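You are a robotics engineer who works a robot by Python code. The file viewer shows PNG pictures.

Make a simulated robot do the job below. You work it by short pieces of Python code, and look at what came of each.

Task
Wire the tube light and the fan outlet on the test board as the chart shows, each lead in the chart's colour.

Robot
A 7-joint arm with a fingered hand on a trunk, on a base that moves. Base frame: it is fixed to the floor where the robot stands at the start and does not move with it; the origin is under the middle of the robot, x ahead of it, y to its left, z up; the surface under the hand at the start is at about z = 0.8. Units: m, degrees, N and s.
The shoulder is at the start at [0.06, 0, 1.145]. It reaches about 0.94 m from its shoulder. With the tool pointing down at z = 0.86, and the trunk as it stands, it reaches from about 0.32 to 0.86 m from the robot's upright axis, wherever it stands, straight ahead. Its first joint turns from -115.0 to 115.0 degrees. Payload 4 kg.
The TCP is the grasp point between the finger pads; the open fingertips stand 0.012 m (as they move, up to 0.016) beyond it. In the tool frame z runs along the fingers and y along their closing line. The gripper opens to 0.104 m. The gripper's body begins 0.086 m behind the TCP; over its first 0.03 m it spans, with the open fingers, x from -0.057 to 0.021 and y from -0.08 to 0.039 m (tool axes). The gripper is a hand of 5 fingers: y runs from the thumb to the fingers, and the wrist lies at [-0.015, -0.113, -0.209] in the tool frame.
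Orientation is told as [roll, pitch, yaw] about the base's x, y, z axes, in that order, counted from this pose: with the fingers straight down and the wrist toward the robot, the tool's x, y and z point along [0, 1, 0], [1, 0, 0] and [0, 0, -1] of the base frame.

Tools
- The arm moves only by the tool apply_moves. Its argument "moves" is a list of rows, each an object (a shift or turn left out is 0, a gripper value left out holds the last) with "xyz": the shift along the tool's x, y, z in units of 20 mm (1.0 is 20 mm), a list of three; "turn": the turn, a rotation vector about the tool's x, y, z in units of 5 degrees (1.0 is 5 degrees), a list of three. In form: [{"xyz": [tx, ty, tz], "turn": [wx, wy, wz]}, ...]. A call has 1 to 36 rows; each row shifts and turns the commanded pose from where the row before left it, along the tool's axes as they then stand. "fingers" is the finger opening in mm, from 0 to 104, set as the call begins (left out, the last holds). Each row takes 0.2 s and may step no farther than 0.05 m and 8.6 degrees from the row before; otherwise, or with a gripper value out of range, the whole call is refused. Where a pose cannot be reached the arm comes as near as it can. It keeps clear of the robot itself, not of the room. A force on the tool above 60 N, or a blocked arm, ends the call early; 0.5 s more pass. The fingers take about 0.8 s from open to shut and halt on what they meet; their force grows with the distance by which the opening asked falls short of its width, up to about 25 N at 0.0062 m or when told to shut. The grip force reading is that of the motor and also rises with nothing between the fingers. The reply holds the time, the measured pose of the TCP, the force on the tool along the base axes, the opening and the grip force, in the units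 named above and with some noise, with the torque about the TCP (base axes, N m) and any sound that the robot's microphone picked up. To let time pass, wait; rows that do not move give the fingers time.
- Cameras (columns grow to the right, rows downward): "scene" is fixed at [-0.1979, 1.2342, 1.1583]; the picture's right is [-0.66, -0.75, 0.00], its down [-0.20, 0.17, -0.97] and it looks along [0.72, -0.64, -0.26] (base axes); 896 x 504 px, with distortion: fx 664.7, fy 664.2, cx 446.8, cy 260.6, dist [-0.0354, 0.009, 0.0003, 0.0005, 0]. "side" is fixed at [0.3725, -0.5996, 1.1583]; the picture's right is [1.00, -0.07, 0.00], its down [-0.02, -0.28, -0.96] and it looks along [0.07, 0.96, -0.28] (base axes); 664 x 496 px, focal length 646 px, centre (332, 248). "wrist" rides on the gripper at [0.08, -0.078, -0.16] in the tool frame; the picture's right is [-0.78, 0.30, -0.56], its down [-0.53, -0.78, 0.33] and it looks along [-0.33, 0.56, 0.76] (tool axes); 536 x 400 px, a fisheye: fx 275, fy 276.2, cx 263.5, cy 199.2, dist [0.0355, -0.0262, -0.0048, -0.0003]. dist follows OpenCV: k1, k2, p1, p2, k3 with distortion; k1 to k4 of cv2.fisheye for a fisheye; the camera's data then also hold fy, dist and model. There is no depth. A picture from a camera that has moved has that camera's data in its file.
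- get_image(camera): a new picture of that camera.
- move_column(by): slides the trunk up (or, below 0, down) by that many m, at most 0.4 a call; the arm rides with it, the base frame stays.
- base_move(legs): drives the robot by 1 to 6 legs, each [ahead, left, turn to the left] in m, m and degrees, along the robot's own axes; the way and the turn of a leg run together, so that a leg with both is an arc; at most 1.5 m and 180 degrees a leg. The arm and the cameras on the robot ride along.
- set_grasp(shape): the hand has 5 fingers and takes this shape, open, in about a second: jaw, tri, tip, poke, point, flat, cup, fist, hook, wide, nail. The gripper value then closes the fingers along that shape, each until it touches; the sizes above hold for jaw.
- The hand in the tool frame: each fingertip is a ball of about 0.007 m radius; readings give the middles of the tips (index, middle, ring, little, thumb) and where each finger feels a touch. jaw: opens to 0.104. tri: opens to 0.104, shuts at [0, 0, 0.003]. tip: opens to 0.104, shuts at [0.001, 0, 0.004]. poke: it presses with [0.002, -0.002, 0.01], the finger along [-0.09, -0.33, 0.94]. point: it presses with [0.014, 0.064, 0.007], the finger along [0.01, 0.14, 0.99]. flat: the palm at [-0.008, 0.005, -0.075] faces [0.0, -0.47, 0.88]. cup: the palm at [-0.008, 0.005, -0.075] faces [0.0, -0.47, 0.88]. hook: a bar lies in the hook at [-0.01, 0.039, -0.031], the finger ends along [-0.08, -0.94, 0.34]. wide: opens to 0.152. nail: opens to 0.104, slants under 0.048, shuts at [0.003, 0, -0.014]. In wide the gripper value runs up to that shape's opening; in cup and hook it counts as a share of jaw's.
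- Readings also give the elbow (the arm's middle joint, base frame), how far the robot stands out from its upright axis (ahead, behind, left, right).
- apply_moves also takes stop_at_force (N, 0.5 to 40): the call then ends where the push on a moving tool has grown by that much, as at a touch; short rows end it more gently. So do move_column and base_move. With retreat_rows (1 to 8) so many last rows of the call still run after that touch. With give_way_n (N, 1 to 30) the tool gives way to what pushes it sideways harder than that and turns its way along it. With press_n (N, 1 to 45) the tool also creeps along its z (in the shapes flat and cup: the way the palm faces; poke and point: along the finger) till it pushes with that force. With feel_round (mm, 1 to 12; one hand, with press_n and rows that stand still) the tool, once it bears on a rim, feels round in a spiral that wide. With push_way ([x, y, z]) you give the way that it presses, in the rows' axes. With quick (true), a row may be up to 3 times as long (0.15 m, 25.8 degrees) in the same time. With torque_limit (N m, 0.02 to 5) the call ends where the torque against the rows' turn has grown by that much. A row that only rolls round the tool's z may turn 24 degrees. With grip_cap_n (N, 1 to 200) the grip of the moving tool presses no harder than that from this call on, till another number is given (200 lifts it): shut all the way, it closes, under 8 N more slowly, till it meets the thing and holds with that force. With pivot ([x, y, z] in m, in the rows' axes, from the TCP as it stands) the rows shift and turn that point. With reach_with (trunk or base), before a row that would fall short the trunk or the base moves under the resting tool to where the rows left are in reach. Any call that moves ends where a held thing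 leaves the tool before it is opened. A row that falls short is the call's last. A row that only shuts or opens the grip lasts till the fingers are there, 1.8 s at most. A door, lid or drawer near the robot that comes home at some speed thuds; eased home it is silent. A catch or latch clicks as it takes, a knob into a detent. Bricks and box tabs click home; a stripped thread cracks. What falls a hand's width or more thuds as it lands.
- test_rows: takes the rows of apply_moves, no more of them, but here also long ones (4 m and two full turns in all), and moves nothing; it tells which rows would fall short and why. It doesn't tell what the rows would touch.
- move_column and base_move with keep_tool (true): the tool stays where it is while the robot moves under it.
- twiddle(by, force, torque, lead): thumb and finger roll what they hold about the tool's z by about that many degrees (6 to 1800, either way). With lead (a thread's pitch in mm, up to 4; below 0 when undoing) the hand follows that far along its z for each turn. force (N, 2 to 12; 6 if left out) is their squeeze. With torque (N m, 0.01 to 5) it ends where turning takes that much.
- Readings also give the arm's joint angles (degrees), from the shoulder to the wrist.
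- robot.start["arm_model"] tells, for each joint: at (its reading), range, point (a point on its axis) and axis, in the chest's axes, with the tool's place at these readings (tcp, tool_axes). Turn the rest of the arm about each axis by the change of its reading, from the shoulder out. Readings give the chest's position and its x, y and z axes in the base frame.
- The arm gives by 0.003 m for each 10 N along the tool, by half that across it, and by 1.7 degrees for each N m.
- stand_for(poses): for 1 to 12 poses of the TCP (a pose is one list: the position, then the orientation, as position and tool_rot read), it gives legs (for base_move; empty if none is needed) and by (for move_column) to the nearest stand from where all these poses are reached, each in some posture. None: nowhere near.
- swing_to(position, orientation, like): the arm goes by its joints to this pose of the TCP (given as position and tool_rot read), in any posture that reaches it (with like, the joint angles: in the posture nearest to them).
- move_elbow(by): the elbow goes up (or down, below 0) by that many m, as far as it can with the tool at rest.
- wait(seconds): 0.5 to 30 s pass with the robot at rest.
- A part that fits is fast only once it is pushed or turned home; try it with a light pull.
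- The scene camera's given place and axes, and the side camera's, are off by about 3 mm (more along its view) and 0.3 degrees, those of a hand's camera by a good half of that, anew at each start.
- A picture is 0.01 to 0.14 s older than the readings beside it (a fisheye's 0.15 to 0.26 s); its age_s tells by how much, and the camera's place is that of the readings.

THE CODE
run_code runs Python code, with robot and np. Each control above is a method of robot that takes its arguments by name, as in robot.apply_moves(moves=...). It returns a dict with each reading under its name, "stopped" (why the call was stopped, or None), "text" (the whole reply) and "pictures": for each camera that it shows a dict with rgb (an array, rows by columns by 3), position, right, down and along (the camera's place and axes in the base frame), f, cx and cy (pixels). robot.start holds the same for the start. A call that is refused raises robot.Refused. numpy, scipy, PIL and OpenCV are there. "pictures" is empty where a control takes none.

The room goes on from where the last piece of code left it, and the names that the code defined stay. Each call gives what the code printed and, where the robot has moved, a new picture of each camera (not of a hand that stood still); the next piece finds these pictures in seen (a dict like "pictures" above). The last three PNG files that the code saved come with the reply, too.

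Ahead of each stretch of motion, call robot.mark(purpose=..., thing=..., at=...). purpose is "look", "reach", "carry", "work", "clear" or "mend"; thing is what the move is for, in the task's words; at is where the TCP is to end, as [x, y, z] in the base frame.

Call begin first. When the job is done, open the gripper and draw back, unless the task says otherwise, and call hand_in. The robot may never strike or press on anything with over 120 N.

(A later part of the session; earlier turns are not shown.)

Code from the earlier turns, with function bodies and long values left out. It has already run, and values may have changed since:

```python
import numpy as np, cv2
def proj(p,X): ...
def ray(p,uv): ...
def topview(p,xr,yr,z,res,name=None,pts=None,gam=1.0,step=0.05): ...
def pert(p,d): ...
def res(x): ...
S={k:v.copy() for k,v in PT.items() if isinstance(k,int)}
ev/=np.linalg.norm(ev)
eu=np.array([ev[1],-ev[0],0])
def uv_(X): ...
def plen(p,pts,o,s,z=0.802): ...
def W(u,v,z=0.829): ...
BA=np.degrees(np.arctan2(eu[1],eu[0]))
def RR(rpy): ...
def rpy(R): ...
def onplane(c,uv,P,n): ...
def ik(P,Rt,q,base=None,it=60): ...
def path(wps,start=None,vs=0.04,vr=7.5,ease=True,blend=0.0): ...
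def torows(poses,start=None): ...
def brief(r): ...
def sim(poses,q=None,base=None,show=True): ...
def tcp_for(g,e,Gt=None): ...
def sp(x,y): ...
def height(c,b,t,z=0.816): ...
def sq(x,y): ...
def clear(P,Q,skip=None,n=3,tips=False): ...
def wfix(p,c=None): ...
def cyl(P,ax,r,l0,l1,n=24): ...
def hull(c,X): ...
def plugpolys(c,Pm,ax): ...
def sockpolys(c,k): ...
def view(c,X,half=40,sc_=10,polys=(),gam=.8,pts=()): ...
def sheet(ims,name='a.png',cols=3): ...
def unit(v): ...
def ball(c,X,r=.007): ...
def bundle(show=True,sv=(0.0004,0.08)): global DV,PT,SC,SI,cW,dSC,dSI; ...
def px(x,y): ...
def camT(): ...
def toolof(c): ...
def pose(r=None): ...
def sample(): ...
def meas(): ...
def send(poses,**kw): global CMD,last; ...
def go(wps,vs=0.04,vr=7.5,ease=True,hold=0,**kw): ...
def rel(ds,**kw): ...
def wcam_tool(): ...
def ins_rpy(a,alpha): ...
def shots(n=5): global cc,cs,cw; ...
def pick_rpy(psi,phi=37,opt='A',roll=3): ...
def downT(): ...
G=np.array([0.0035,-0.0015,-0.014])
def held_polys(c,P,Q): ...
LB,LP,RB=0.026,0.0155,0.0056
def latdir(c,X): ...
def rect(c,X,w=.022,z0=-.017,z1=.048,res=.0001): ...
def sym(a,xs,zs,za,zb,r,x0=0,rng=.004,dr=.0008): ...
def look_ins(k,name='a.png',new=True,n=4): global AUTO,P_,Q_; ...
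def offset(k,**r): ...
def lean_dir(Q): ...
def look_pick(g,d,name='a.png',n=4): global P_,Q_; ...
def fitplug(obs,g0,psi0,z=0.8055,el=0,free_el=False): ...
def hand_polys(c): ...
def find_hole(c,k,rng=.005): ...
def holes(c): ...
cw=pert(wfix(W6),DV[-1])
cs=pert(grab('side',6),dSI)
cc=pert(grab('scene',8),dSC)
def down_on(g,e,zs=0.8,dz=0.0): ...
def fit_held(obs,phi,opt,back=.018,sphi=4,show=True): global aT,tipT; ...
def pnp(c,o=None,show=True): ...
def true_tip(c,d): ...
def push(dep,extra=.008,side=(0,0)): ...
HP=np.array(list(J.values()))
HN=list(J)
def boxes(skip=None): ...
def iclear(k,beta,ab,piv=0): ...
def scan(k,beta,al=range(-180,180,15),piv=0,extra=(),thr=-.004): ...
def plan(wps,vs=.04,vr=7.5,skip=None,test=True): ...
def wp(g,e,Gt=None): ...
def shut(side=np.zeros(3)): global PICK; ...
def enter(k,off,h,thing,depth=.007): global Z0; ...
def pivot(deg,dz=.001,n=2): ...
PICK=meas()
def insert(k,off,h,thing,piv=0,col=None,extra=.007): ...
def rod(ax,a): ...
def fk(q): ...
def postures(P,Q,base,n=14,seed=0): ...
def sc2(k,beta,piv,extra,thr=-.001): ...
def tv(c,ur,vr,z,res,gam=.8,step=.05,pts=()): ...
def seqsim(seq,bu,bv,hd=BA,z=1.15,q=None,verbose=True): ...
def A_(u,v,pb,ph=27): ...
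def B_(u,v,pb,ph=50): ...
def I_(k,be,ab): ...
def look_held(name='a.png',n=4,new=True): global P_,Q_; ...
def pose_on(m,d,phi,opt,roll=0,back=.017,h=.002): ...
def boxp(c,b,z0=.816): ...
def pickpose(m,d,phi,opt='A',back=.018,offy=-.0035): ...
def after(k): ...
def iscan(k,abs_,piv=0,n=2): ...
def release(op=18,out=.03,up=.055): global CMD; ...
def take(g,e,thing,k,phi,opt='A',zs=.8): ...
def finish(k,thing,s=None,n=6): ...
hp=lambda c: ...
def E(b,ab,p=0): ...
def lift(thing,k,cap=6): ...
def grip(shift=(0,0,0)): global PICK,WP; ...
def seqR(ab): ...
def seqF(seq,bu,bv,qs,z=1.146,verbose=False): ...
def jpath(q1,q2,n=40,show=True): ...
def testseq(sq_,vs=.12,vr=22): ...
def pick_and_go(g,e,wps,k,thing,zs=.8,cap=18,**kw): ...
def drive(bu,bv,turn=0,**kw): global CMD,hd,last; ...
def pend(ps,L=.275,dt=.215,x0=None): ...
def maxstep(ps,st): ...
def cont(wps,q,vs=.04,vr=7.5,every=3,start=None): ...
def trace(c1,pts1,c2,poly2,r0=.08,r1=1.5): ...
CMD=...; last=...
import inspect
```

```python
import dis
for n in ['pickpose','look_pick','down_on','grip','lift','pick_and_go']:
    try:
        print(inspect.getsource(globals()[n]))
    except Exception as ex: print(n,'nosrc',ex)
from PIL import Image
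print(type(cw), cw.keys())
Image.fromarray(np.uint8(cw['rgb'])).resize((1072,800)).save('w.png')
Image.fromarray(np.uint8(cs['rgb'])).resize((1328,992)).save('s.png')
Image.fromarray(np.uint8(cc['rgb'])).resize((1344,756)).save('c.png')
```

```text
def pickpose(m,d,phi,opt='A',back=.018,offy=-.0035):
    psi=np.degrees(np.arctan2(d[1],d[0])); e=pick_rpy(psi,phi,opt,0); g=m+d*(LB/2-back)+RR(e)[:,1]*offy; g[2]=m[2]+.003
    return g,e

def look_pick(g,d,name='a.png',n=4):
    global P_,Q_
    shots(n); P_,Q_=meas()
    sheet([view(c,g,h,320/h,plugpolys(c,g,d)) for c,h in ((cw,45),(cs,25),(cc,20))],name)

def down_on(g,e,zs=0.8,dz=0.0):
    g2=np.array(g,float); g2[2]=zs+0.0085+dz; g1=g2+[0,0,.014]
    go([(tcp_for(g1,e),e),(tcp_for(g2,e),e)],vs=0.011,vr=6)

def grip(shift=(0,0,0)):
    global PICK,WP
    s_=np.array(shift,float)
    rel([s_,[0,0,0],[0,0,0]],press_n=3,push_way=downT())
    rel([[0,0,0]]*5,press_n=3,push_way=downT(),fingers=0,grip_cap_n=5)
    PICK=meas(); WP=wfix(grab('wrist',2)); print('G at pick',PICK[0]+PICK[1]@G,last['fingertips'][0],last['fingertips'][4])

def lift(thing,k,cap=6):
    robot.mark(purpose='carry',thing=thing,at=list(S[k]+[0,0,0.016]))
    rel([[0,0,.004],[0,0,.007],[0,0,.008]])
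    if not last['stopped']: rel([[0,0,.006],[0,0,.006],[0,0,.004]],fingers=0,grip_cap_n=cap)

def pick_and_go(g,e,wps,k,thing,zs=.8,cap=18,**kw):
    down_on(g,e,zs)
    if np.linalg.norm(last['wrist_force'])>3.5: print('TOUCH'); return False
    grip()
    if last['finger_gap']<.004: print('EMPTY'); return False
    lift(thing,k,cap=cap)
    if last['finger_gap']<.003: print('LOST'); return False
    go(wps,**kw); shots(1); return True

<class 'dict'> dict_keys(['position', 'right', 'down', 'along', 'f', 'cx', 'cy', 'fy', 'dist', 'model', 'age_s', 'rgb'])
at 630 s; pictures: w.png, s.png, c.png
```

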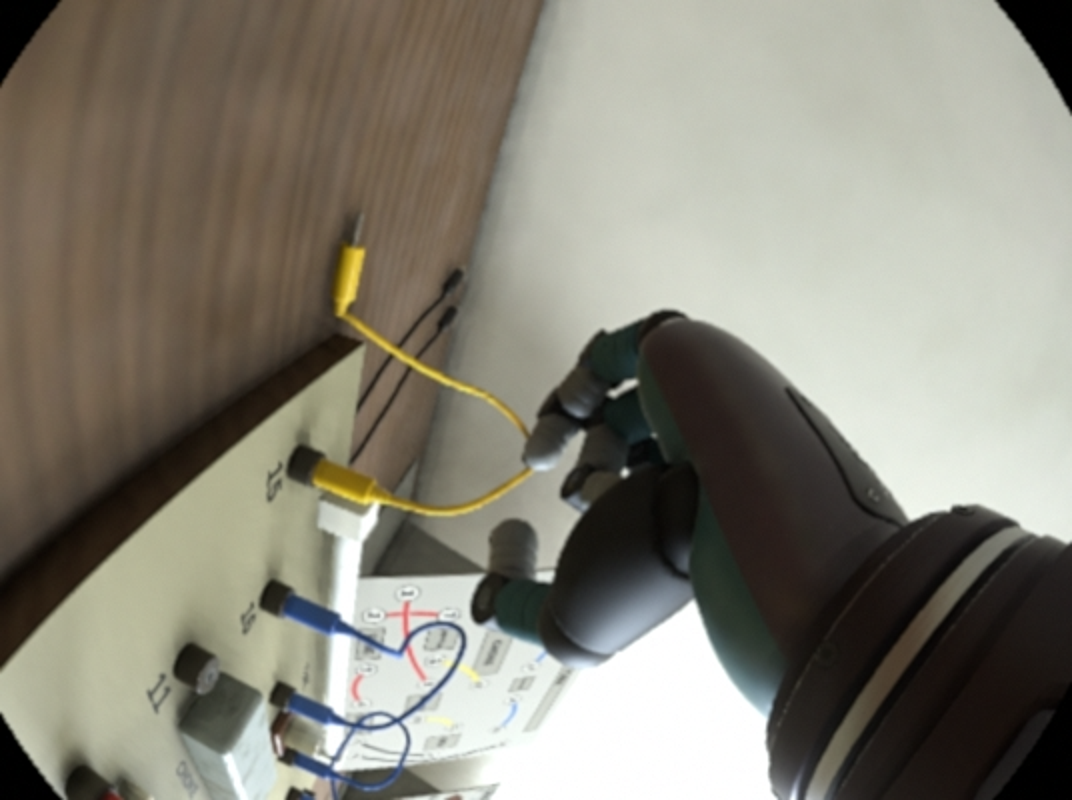

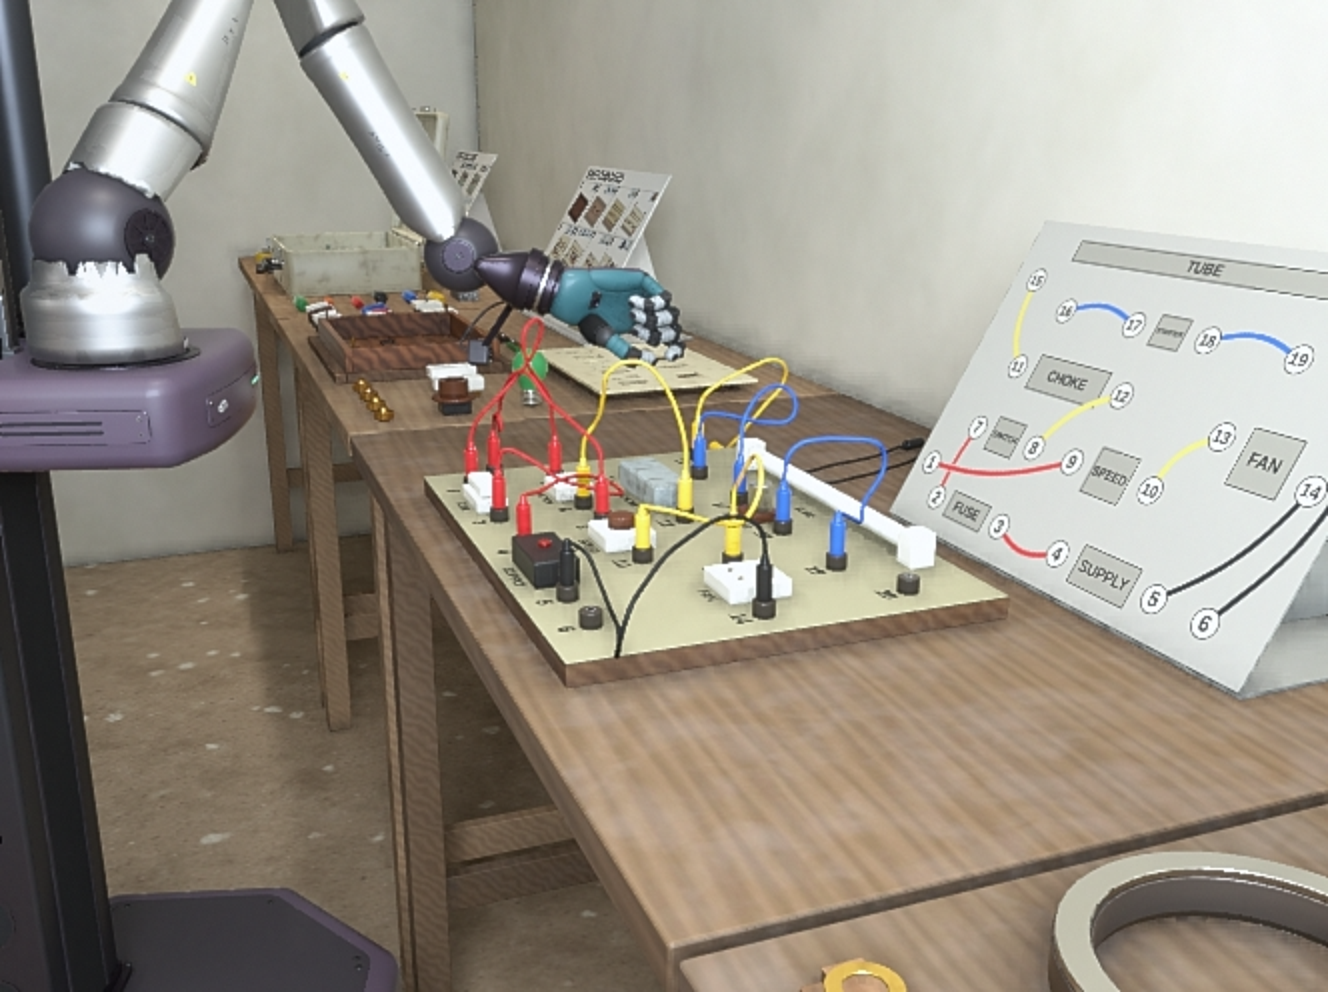

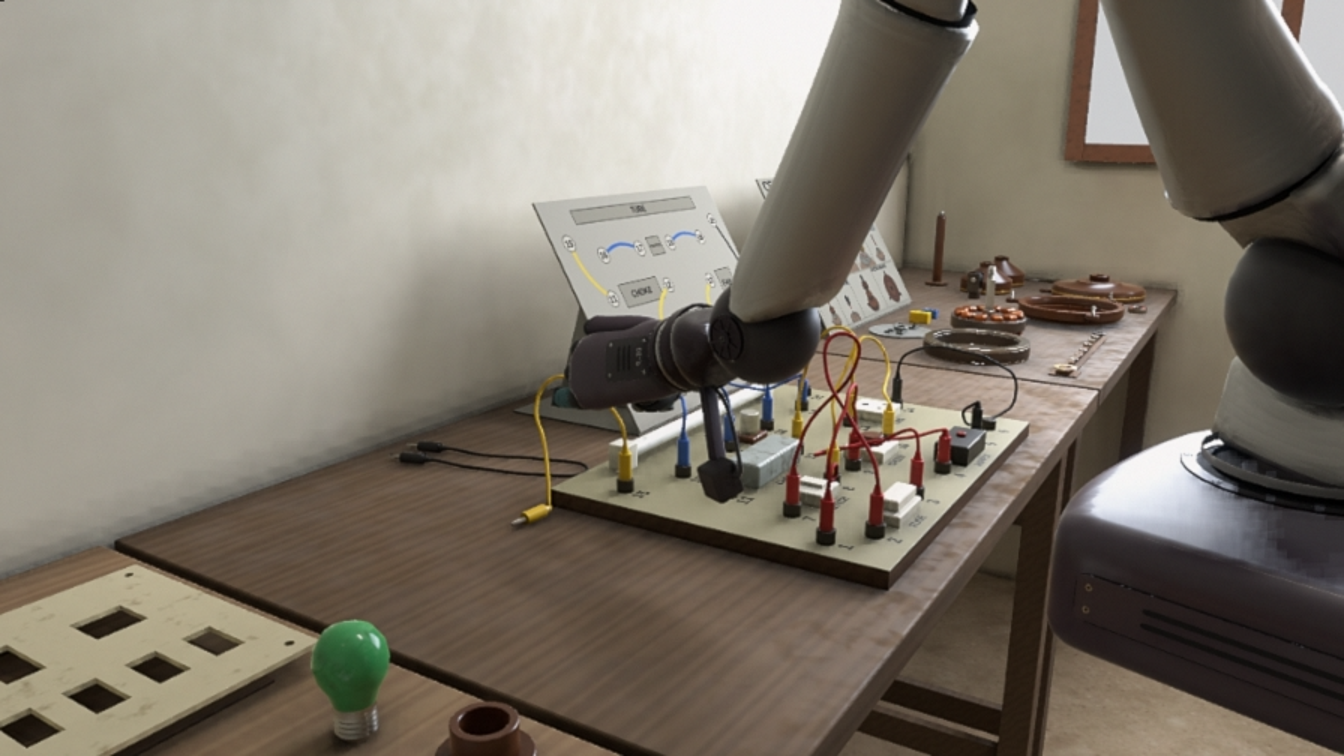

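```python
shots(4)
m,d,psi=fitplug([(cc,'t',(341,348.5)),(cc,'f',(350,345)),(cc,'b',(362.5,339.5)),(cw,'t',(180.5,106)),(cw,'f',(176,123)),(cw,'b',(171.5,149))],W(.157,.273,.8055),90+BA)
print(uv_(m),psi-BA)
sheet([view(cw,m,45,7,plugpolys(cw,m,d)),view(cc,m,20,16,plugpolys(cc,m,d))],'a.png')
```

```text
mid [0.531  0.7581 0.805 ] [0.159  0.2753] psi 101.6 el 0.2 res [ 1.2 -0.2 -0.5 -0.2  0.9 -0.5  0.7 -0.1  1.5 -0.9  0.3 -0.4 -1.2  0.3]
[0.159  0.2753] 84.77299989488289
at 630 s; pictures: a.png
```

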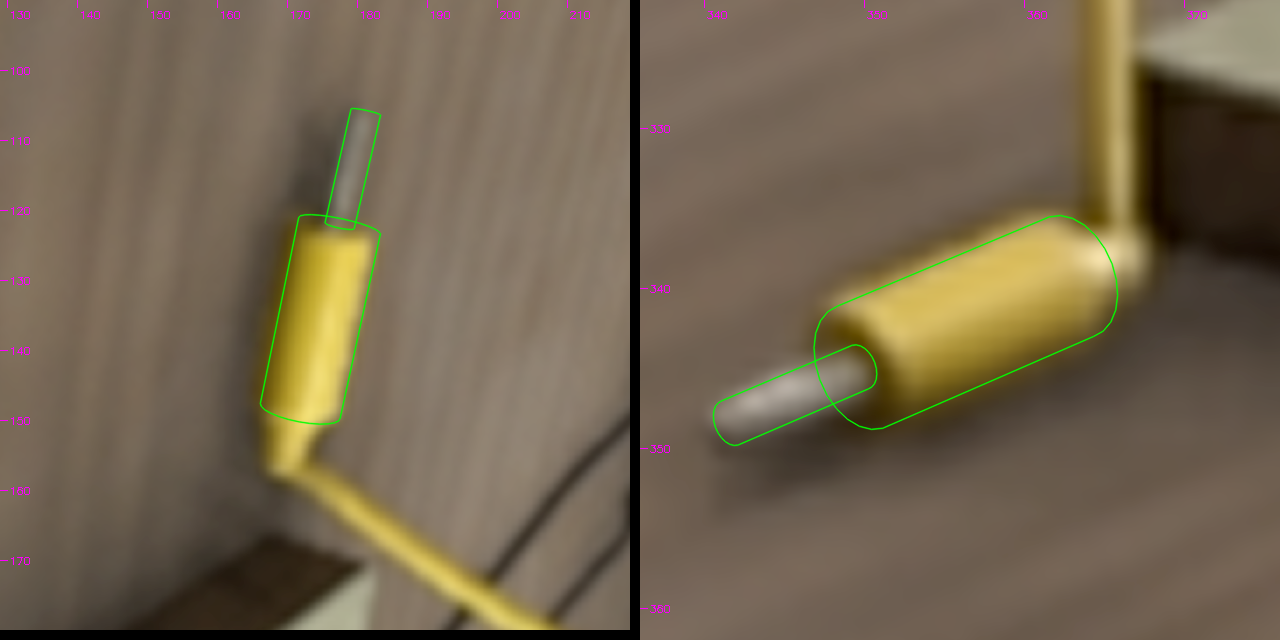

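```python
mYl,dYl=m.copy(),d.copy()
sheet([view(cw,(215,200),75,4.5),view(cc,(390,290),55,6),view(cs,(370,205),40,8)],'a.png')
```

```text
at 630 s; pictures: none, as the robot has not moved
```

```python
sheet([view(cw,(215,200),75,4),view(cc,(390,290),50,6),view(cs,(370,205),40,7.5)],'b.png')
import os; print(os.listdir('.'))
```

```text
['now.json', '.link', '.new', 'a.png', '.mark', 'c.png', 's.png', 'w.png', '.shown', 'printed.txt', 'pics', 'b.png']
at 630 s; pictures: b.png
```

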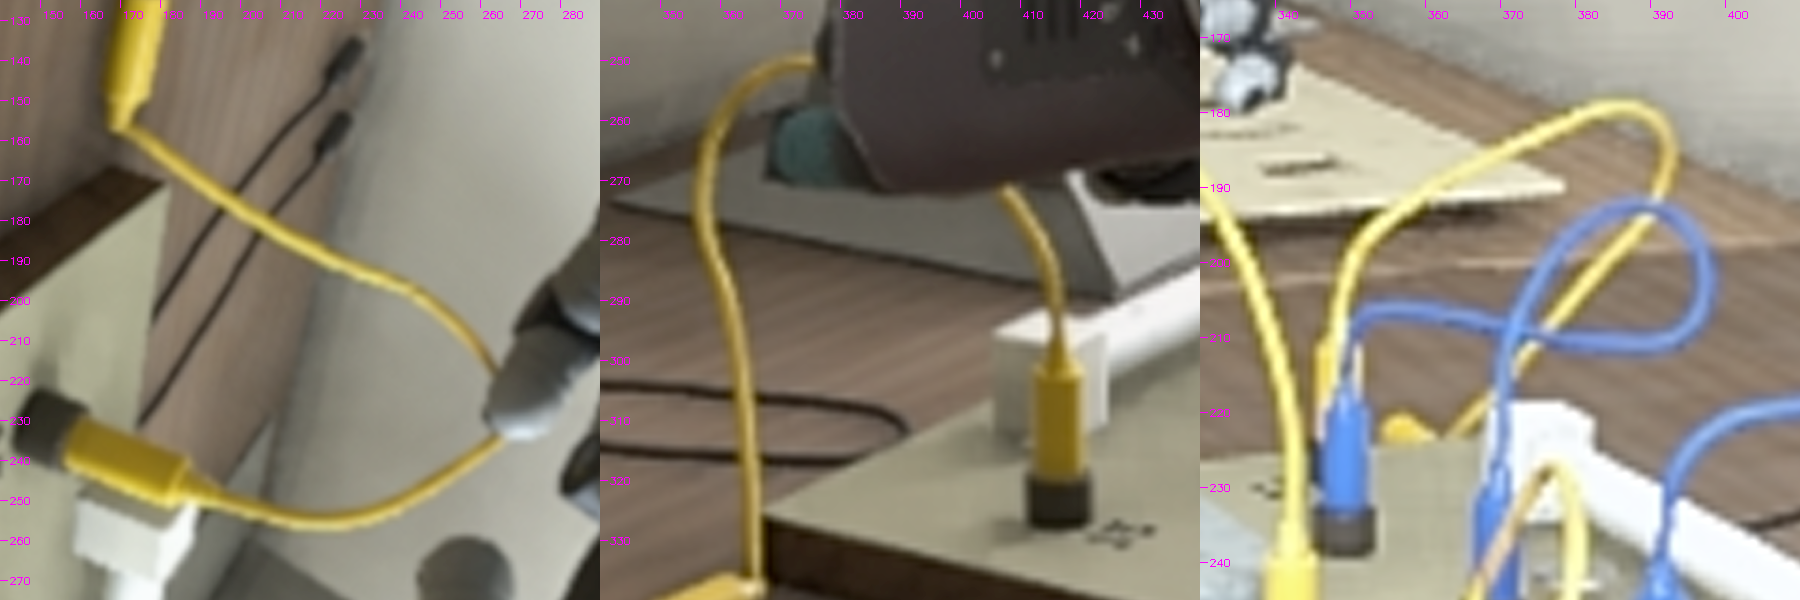

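```python
def trace2(c1,pts1,c2,poly2,r0=.08,r1=1.5):
    poly2=np.array(poly2,float); t=np.linspace(0,len(poly2)-1,200); P2=np.c_[np.interp(t,range(len(poly2)),poly2[:,0]),np.interp(t,range(len(poly2)),poly2[:,1])]; out=[]
    for a in pts1:
        o=np.array(c1['position']); r=ray(c1,np.array(a,float)); r=r[1] if isinstance(r,tuple) else r
        X=o+np.linspace(r0,r1,1500)[:,None]*np.ravel(r)/np.linalg.norm(r); U=proj(c2,X); D=np.linalg.norm(U[:,None]-P2[None],axis=2).min(1); i=np.nanargmin(D)
        print(a,np.round(uv_(X[i]),3),X[i][2].round(3),'err %.1f'%D[i]); out.append(X[i])
    return np.array(out)
wpoly=[(170,156),(185,167),(200,177),(220,189),(242,198),(255,208),(263,218),(266,228),(260,238),(245,249),(225,255),(205,253),(192,249)]
CAB=trace2(cs,[(364,222),(372,213),(380,204),(387,196),(392,188),(391,181),(385,179),(377,182),(368,186),(358,192),(351,198),(348,205)],cw,wpoly,1.1,1.6)
tail=mYl-dYl*(LB/2+.009)
CAB=np.r_[[tail],CAB[1:],[S[15]+[0,0,.036]]]
print('len',np.linalg.norm(np.diff(CAB,axis=0),axis=1).sum(),'tail',uv_(tail))
print(proj(cc,CAB).round(0))
```

```text
(364, 222) [0.16  0.249] 0.816 err 0.1
(372, 213) [0.172 0.236] 0.838 err 0.3
(380, 204) [0.157 0.164] 0.874 err 0.6
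(387, 196) [0.197 0.217] 0.876 err 0.1
(392, 188) [0.185 0.169] 0.903 err 0.2
(391, 181) [0.192 0.189] 0.913 err 0.1
(385, 179) [0.183 0.2  ] 0.916 err 2.0
(377, 182) [0.165 0.198] 0.912 err 0.1
(368, 186) [0.16  0.231] 0.898 err 0.1
(358, 192) [0.143 0.245] 0.884 err 0.3
(351, 198) [0.11  0.203] 0.882 err 0.3
(348, 205) [0.126 0.258] 0.854 err 0.0
len 0.5394906523694261 tail [0.157  0.2534]
[[367. 337.]
 [366. 310.]
 [403. 276.]
 [360. 279.]
 [386. 255.]
 [374. 251.]
 [374. 251.]
 [385. 255.]
 [374. 270.]
 [377. 284.]
 [414. 282.]
 [382. 309.]
 [416. 295.]]
at 630 s; pictures: none, as the robot has not moved
```

```python
CAB=np.array([W(*x) for x in [(0.157,0.2534,0.806),(0.162,0.248,0.817),(0.174,0.236,0.838),(0.197,0.215,0.876),(0.2,0.202,0.90),(0.19,0.195,0.913),(0.165,0.197,0.912),(0.135,0.2,0.898),(0.11,0.203,0.882),(0.105,0.205,0.865)]])
def dens(C,n=120):
    s=np.r_[0,np.cumsum(np.linalg.norm(np.diff(C,axis=0),axis=1))]; t=np.linspace(0,s[-1],n); return np.c_[[np.interp(t,s,C[:,i]) for i in range(3)]].T
def cabclear(P,Q,C):
    X=P+HP[:,:3]@Q.T; D=np.linalg.norm(X[:,None]-dens(C)[None],axis=2).min(1)-HP[:,3]-.0015; i=D.argmin(); return round(D[i],4),HN[i]
for phi in (10,0,-10,-20,-30,-40,-50):
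  for back in (.013,):
    g,e=pickpose(mYl,dYl,phi,'A',back=back); P=tcp_for(g,e); Q=RR(e)
    print(phi,back,cabclear(P,Q,CAB),[c for c in clear(P,Q,n=4) if c[1] not in('itip','ttip')][:3], 'cam z',(P+Q@[.083,-.083,-.167])[2].round(3))
```

```text
10 0.013 (np.float64(-0.0046), 'ringPIP-ringDIP0') [(-0.0008, 'ringPIP-ringDIP0', 'board'), (0.0181, 'palm', 'p15'), (0.0247, 'litPIP-litMCP1', 'tube')] cam z 0.973
0 0.013 (np.float64(-0.0079), 'ringPIP-ringDIP0') [(0.0053, 'ringPIP-ringDIP0', 'board'), (0.0315, 'palm', 'p15'), (0.0322, 'litPIP', 'tube')] cam z 0.961
-10 0.013 (np.float64(-0.005), 'litPIP') [(0.0114, 'ringPIP-ringDIP0', 'board'), (0.0381, 'litPIP', 'tube'), (0.0448, 'litDIP', 's15')] cam z 0.945
-20 0.013 (np.float64(-0.0007), 'litPIP') [(0.0174, 'ringPIP-ringDIP0', 'board'), (0.0463, 'litPIP', 'tube'), (0.0492, 'litDIP', 'p15')] cam z 0.925
-30 0.013 (np.float64(0.0084), 'litPIP') [(0.0232, 'ringPIP-ringDIP0', 'board'), (0.0547, 'litDIP', 'p15'), (0.0557, 'litPIP', 'tube')] cam z 0.901
-40 0.013 (np.float64(0.0175), 'ringPIP-ringDIP0') [(0.0613, 'litDIP', 'p15'), (0.0614, 'thIP', 's15')] cam z 0.874
-50 0.013 (np.float64(0.0176), 'itip') [(0.0621, 'ttip-thIP0', 's15'), (0.0643, 'thIP', 'p15')] cam z 0.845
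at 630 s; pictures: none, as the robot has not moved
```

```python
from scipy.optimize import minimize
def elast(A,B,L=.22,n=22,gw=30):
    """clamped upright at A, pinned at B; planar"""
    h=B-A; D=np.linalg.norm(h[:2]); ex=np.r_[h[:2]/D,0]; l=L/n
    def xy(th): return np.c_[np.r_[0,np.cumsum(l*np.cos(th))],np.r_[0,np.cumsum(l*np.sin(th))]]
    en=lambda th:(np.diff(np.r_[np.pi/2,th])**2).sum()/l/2+gw*10*l*xy(th)[:,1].sum()
    r=minimize(en,np.linspace(1.4,-1.2,n),constraints={'type':'eq','fun':lambda th:(xy(th)[-1]-[D,h[2]])*100},method='SLSQP',options={'maxiter':300})
    p=xy(r.x); return A+p[:,:1]*ex+p[:,1:]*np.array([0,0,1.])
top15=S[15]+[0,0,.037]
for (u,v) in [(.2,.36),(.23,.33),(.25,.31),(.26,.28),(.27,.30),(.25,.34),(.22,.37),(.12,.39),(.05,.38),(.0,.36)]:
    o=[]
    for pb_ in (60,75,90,105,120):
        dd=np.cos(np.radians(pb_))*eu+np.sin(np.radians(pb_))*ev; mm=W(u,v,.8055); C=elast(top15,mm-dd*.022)
        g,e=pickpose(mm,dd,27,'A'); P=tcp_for(g,e); Q=RR(e); cl=[c for c in clear(P,Q,n=3) if c[2]!='table'][0]
        cc_=cabclear(P,Q,C); o.append('%d: %.0f %s /%.0f'%(pb_,cc_[0]*1000,cc_[1][:7],cl[0]*1000))
    print((u,v),'D %.3f apex %.3f'%(np.linalg.norm((C[-1]-C[0])[:2]),C[:,2].max()),' | '.join(o))
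```

```text
(0.2, 0.36) D 0.172 apex 0.896 60: -3 midDIP /39 | 75: -6 palm /44 | 90: -14 flange /48 | 105: -18 flange /49 | 120: -0 thMCP-t /61
(0.23, 0.33) D 0.172 apex 0.896 60: -3 midDIP /35 | 75: -15 flange /42 | 90: -23 flange /45 | 105: -5 flange /54 | 120: -6 thMCP /53
(0.25, 0.31) D 0.178 apex 0.893 60: -6 flange /41 | 75: -22 flange /45 | 90: -12 flange /50 | 105: -3 thMCP-t /51 | 120: -9 thMCP /53
(0.26, 0.28) D 0.175 apex 0.895 60: -22 flange /40 | 75: -22 flange /42 | 90: -7 thMCP-t /43 | 105: -5 thMCP-t /46 | 120: -1 thMCP /52
(0.27, 0.3) D 0.191 apex 0.885 60: -6 flange /50 | 75: -11 flange /55 | 90: 2 midDIP /54 | 105: -6 thMCP /62 | 120: -10 thIP-th /66
(0.25, 0.34) D 0.194 apex 0.883 60: -14 palm /50 | 75: -1 flange /53 | 90: -1 flange /62 | 105: 2 midDIP /66 | 120: -2 thIP-th /72
(0.22, 0.37) D 0.193 apex 0.884 60: -12 litMCP- /53 | 75: -9 palm /58 | 90: 1 flange /60 | 105: 2 midDIP /65 | 120: 3 midDIP /68
(0.12, 0.39) D 0.168 apex 0.898 60: -4 midDIP /65 | 75: -4 midDIP /62 | 90: -3 litMCP- /64 | 105: -9 palm /62 | 120: -14 flange /53
(0.05, 0.38) D 0.163 apex 0.901 60: -4 midDIP /56 | 75: -4 midDIP /53 | 90: -4 midDIP /55 | 105: -3 midDIP /59 | 120: -6 palm /61
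(0.0, 0.36) D 0.166 apex 0.899 60: -2 midDIP /39 | 75: -4 midDIP /36 | 90: -4 ringMCP /38 | 105: -4 midDIP /44 | 120: -3 midDIP /48
at 630 s; pictures: none, as the robot has not moved
```

```python
gY,eY=pickpose(mYl,dYl,-33,'A',back=.014,offy=-.002); print(eY,uv_(gY))
hov=gY+[0,0,.024]
wps=[wp(W(.13,.285,.885),E(-48,12)),wp(hov,eY)]
ps=path(wps,start=tuple(CMD),vs=.03,vr=7.5)
for p_ in ps: print(cabclear(*p_,CAB),clear(*p_,n=1),(p_[0]+p_[1]@[.083,-.083,-.167])[2].round(3))
plan(wps,vs=.03)
testseq([('h',hov,eY),('p',gY,eY),('c',W(.215,.37,.815),E(-33,10)),('t',W(.215,.37,.83),E(27,10)),('p2',W(.215,.37,.8085),E(27,10)),('up',W(.15,.3,.92),E(-10,5)),('ins',W(.017,.163,.86),E(-63.5,0))])
```

```text
[-33, 0, np.float64(11.583033891632965)] [0.1569 0.2745]
(np.float64(0.059), 'ttip') [(0.0617, 'ttip', 'p15')] 0.917
(np.float64(0.0627), 'ttip') [(0.0641, 'ttip', 'p15')] 0.923
(np.float64(0.0682), 'ttip-thIP0') [(0.0673, 'ttip-thIP0', 'p15')] 0.927
(np.float64(0.0645), 'itip-idxDIP0') [(0.0656, 'thIP', 'p15')] 0.928
(np.float64(0.0498), 'itip') [(0.0591, 'ttip', 'board')] 0.928
(np.float64(0.035), 'itip') [(0.0441, 'ttip', 'table')] 0.924
(np.float64(0.0258), 'itip') [(0.0308, 'ttip', 'table')] 0.919
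(np.float64(0.0204), 'ringPIP') [(0.0249, 'ttip', 'table')] 0.917
sim q [-65.  49. -39. 105.  82. -21. -93.] err 0.0001 margin 34 elbow [0.08 0.8  1.29] wrist [0.32 0.81 1.03]
sim q [ -50.   52.  -26.   91.  116.  -25. -115.] err 0.0000 margin 48 elbow [0.15 0.78 1.27] wrist [0.38 0.83 1.02]
sim q [ -46.   54.  -23.   88.  121.  -26. -115.] err 0.0001 margin 43 elbow [0.17 0.77 1.26] wrist [0.4  0.82 1.01]
8 rows; clearance (0.0249, 'ttip', 'table')
every row is in reach
[('h', 3), ('p', 4), ('c', 5), ('t', 8), ('p2', 9), ('up', 11), ('ins', 14)]
every row is in reach
at 630 s; pictures: scene, wrist, side
```

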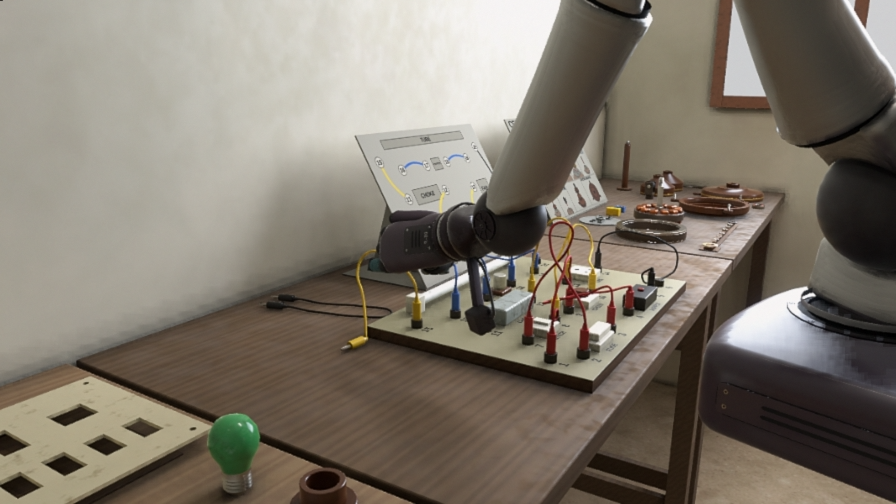

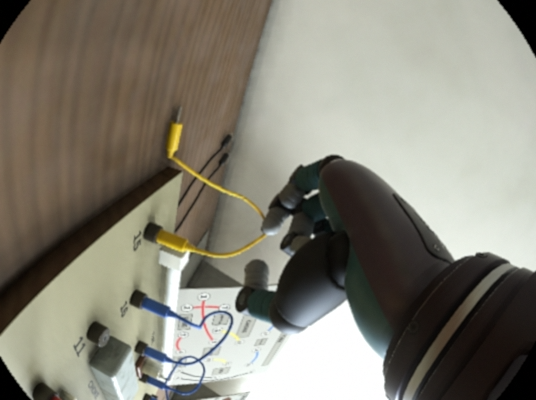

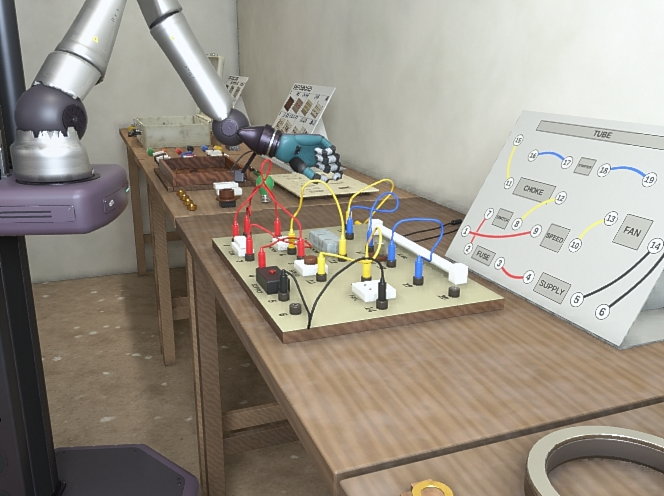

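```python
robot.mark(purpose='reach',thing='free plug of the yellow lead from socket 15',at=list(tcp_for(gY,eY)))
go(wps,vs=.025,vr=6,fingers=23)
shots(1); look_pick(mYl,dYl,'b.png')
```

```text
t 632.3 stop None pos [0.5319, 0.7452, 0.8206] rot [-33.0, 0.3, 11.2] F [0.5, 0.3, 0.1] T [0.01, 0.0, 0.0] gap 0.0228 gf 0.2 q [-45.1, 54.0, -21.2, 88.0, 118.9, -27.2, -113.4]
    joints allow a turn about the tool's z of: [110.0, -40.0]
    off cmd mm [-1.1 -1.5 -1.9] deg [-0.02  0.18 -0.32]
at 632 s; pictures: scene, wrist, side, b.png
```

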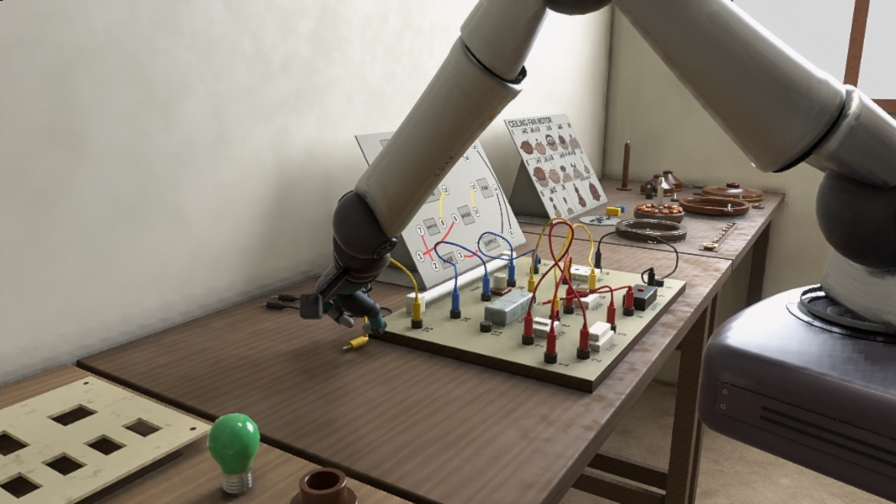

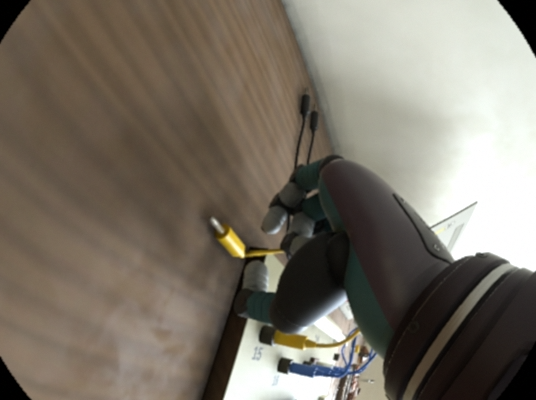

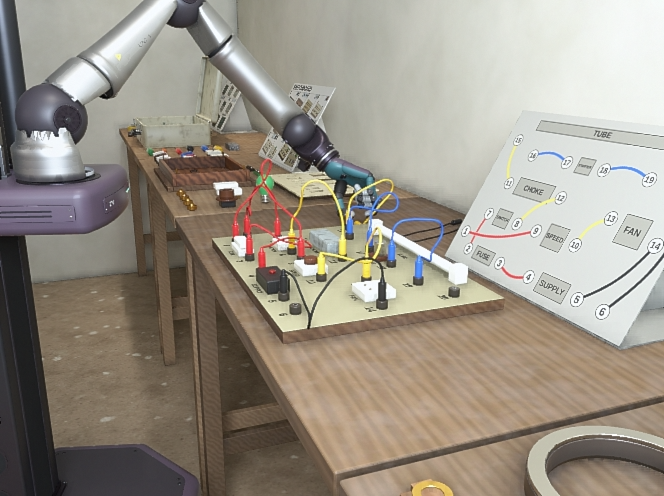

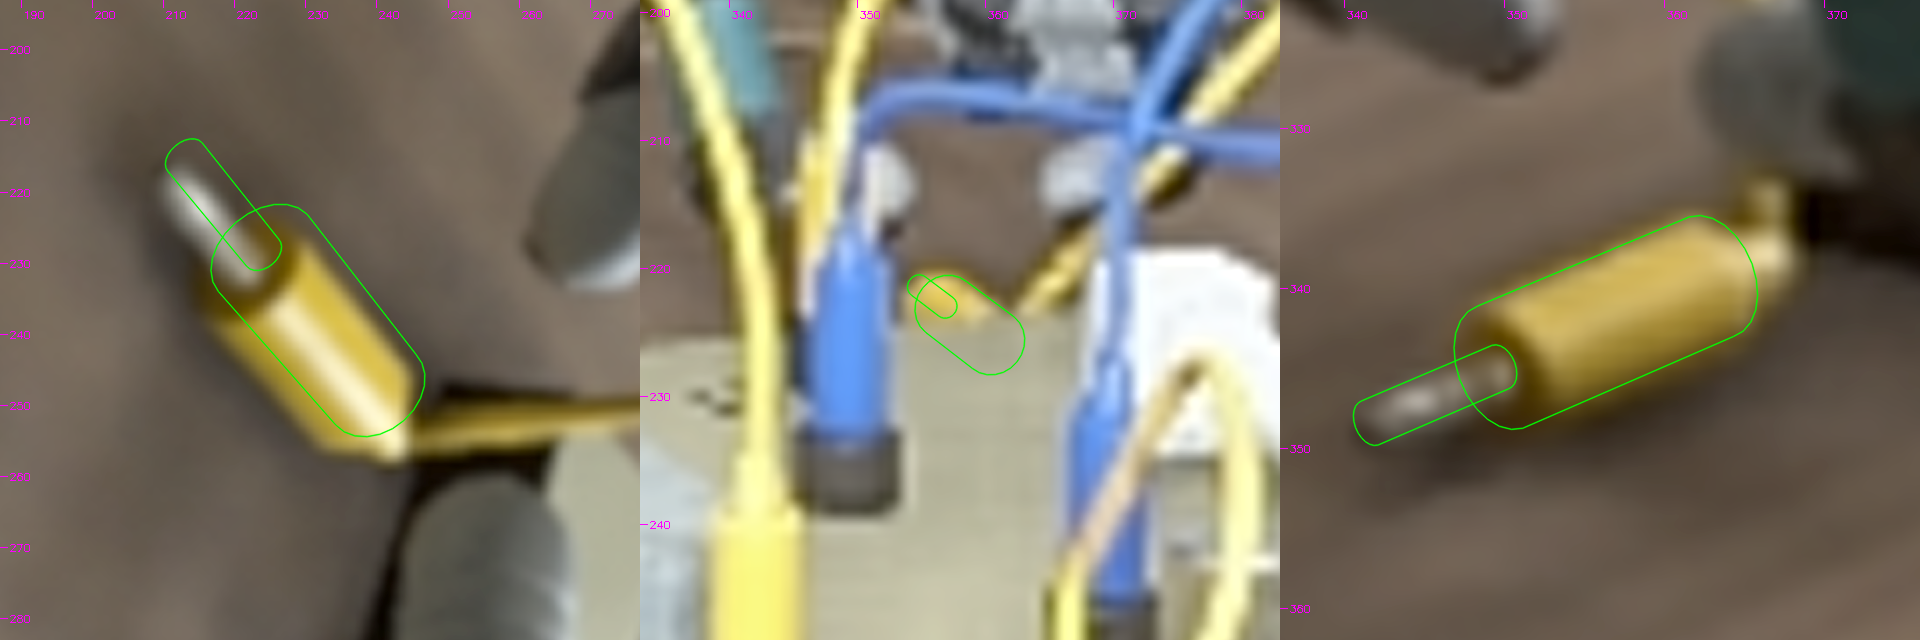

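```python
m,d,psi=fitplug([(cw,'t',(212,219)),(cw,'f',(221.3,232)),(cw,'b',(237,249.5))],mYl,101.6)
m=(m*2+mYl)/3; d=(d+dYl)/np.linalg.norm(d+dYl)
gY,eY=pickpose(m,d,-33,'A',back=.014,offy=-.002); print(eY,uv_(gY))
P=tcp_for(gY,eY); print(clear(P,RR(eY),n=3))
```

```text
mid [0.5277 0.7587 0.8054] [0.1561 0.2767] psi 102.9 el -0.3 res [-1.4 -0.3  0.6 -0.3  1.2  0.7 -0.2 -0.6]
[-33, 0, np.float64(12.244319131783527)] [0.155  0.2754]
[(0.0011, 'ttip', 'table'), (0.0251, 'ringPIP-ringDIP0', 'board'), (0.0562, 'litDIP', 'p15')]
at 632 s; pictures: none, as the robot has not moved
```

```python
down_on(gY,eY)
if np.linalg.norm(last['wrist_force'])<3.5:
    grip()
    if last['finger_gap']>.004:
        gT=W(.215,.368,0); gT[2]=(PICK[0]+PICK[1]@G)[2]+.001; eT=E(-33,10)
        robot.mark(purpose='carry',thing='free plug of the yellow lead, away from the board edge',at=list(tcp_for(gT,eT)))
        g0_=PICK[0]+PICK[1]@G
        go([wp(g0_+[0,0,.009]+ev*.004,eY),wp((g0_+gT)/2+[0,0,.014],E(-33,3)),wp(gT+[0,0,.007]-ev*.004,eT),wp(gT,eT)],vs=.017,vr=6,fingers=0,grip_cap_n=8)
shots(1); shots(3); P_,Q_=meas()
sheet([view(cw,P_+Q_@G,60,5),view(cs,P_+Q_@G,40,7.5),view(cc,P_+Q_@G,50,6)],'a.png')
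```

```text
t 633.6 stop None pos [0.5299, 0.7482, 0.7985] rot [-33.0, 0.1, 12.4] F [0.7, 0.4, 0.2] T [0.01, -0.01, 0.0] gap 0.0228 gf 0.0 q [-47.0, 57.2, -23.8, 88.0, 117.9, -24.0, -110.1]
    joints allow a turn about the tool's z of: [120.0, -40.0]
    off cmd mm [-0.1  0.3 -1.3] deg [-0.06  0.13  0.23]
t 634.4 stop None pos [0.5302, 0.7478, 0.7968] rot [-33.0, 0.0, 12.4] F [-0.9, -0.6, 4.4] T [0.02, -0.03, -0.01] gap 0.0231 gf 0.1 q [-47.0, 57.4, -23.9, 88.0, 117.8, -23.9, -109.8]
    mean force: [-0.06, -0.37, 1.92]
    touch: [[0.0059, 0.0144, -0.0067], -, -, -, [0.0084, -0.0142, -0.0083]]
    joints allow a turn about the tool's z of: [110.0, -40.0]
t 636.1 stop None pos [0.5307, 0.7467, 0.797] rot [-33.0, 0.0, 12.4] F [-1.2, -0.3, 3.9] T [0.05, 0.01, 0.02] gap 0.009 gf 5.9 q [-46.9, 57.3, -23.9, 88.0, 117.7, -23.9, -109.9]
    mean force: [0.88, 0.01, 3.53]
    touch: [[0.0028, 0.0041, -0.0086], -, -, -, [0.0011, -0.0096, -0.0112]]
    joints allow a turn about the tool's z of: [110.0, -40.0]
G at pick [0.5268 0.7563 0.8066] [0.0035, 0.0068, -0.0137] [0.0017, -0.0165, -0.0149]
t 638.5 stop None pos [0.5635, 0.8553, 0.798] rot [-33.0, 0.0, 26.6] F [1.3, -0.2, 0.4] T [0.0, 0.03, 0.03] gap 0.0071 gf 3.5 q [-45.1, 61.5, -15.0, 74.3, 117.1, -25.2, -122.0]
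    touch: [[0.0037, 0.0027, -0.0108], -, -, -, [0.0015, -0.011, -0.0124]]
    joints allow a turn about the tool's z of: [90.0, -30.0]
    off cmd mm [-0.6  0.6  0.4] deg [-0.01 -0.01 -0.2 ]
at 639 s; pictures: scene, wrist, side, a.png
```

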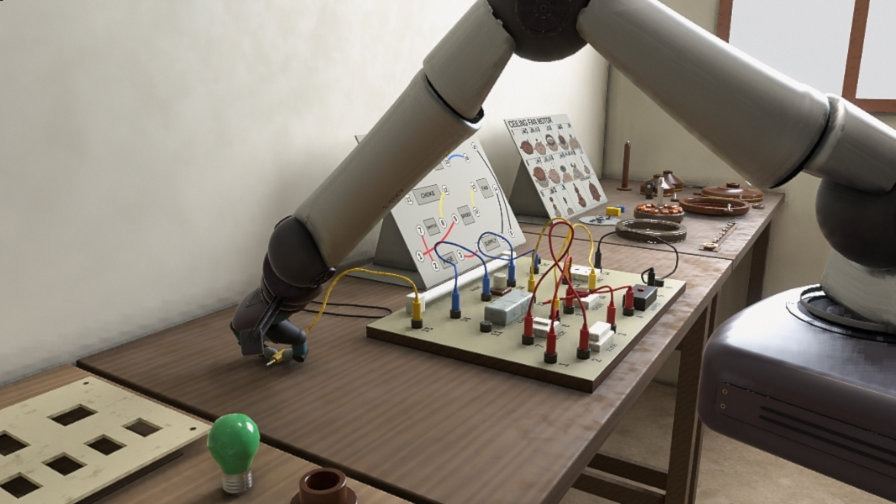

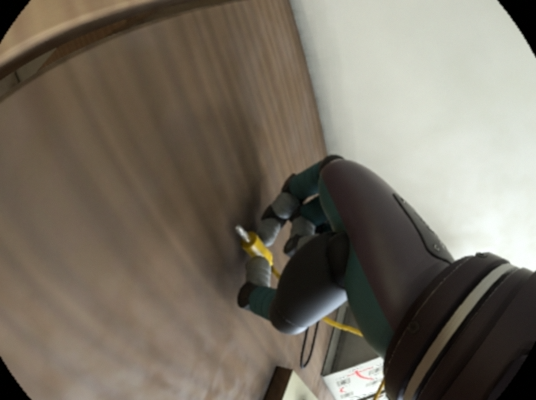

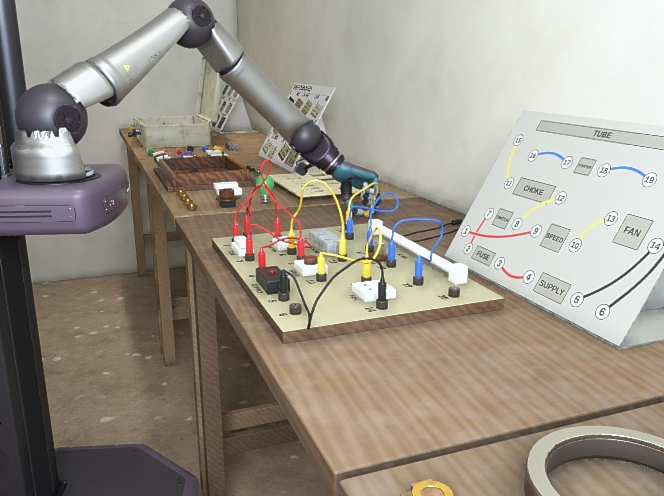

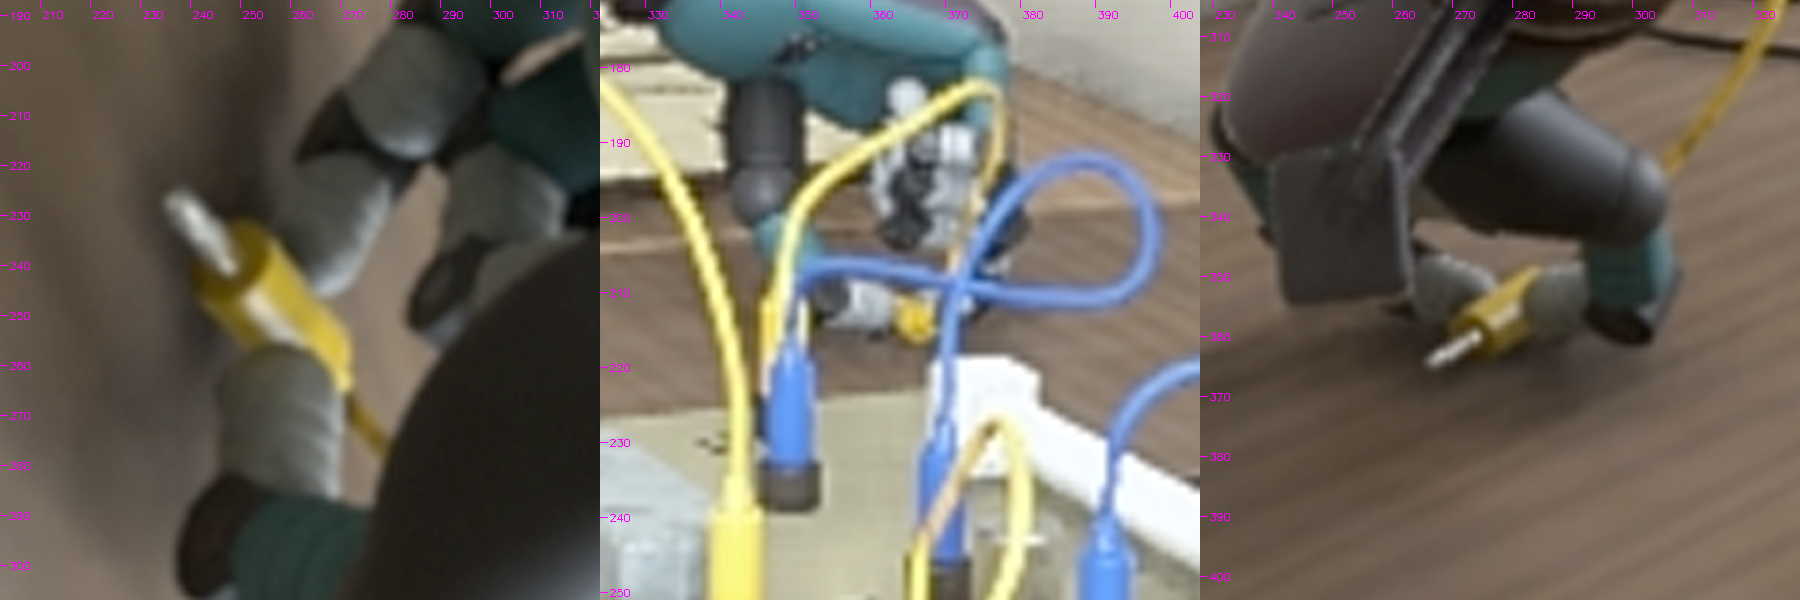

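```python
sheet([view(cc,(355,305),70,6),view(cs,(365,205),35,12)],'b.png')
CAB=trace2(cc,[(306,332),(317,318),(326,300),(332,283),(340,273),(352,270),(370,272),(390,276),(405,280),(413,287)],cs,[(367,214),(370,210),(374,200),(377,190),(376,184),(373,183),(368,185),(358,191),(351,197),(348,205)],.7,1.0)
```

```text
(306, 332) [0.173 0.358] 0.844 err 0.1
(317, 318) [0.204 0.304] 0.841 err 0.0
(326, 300) [0.178 0.312] 0.874 err 0.1
(332, 283) [0.2   0.275] 0.884 err 0.0
(340, 273) [0.194 0.263] 0.897 err 1.4
(352, 270) [0.186 0.247] 0.898 err 0.5
(370, 272) [0.175 0.22 ] 0.891 err 0.0
(390, 276) [0.159 0.195] 0.881 err 0.1
(405, 280) [0.119 0.212] 0.886 err 0.0
(413, 287) [0.136 0.169] 0.861 err 0.1
at 639 s; pictures: b.png
```

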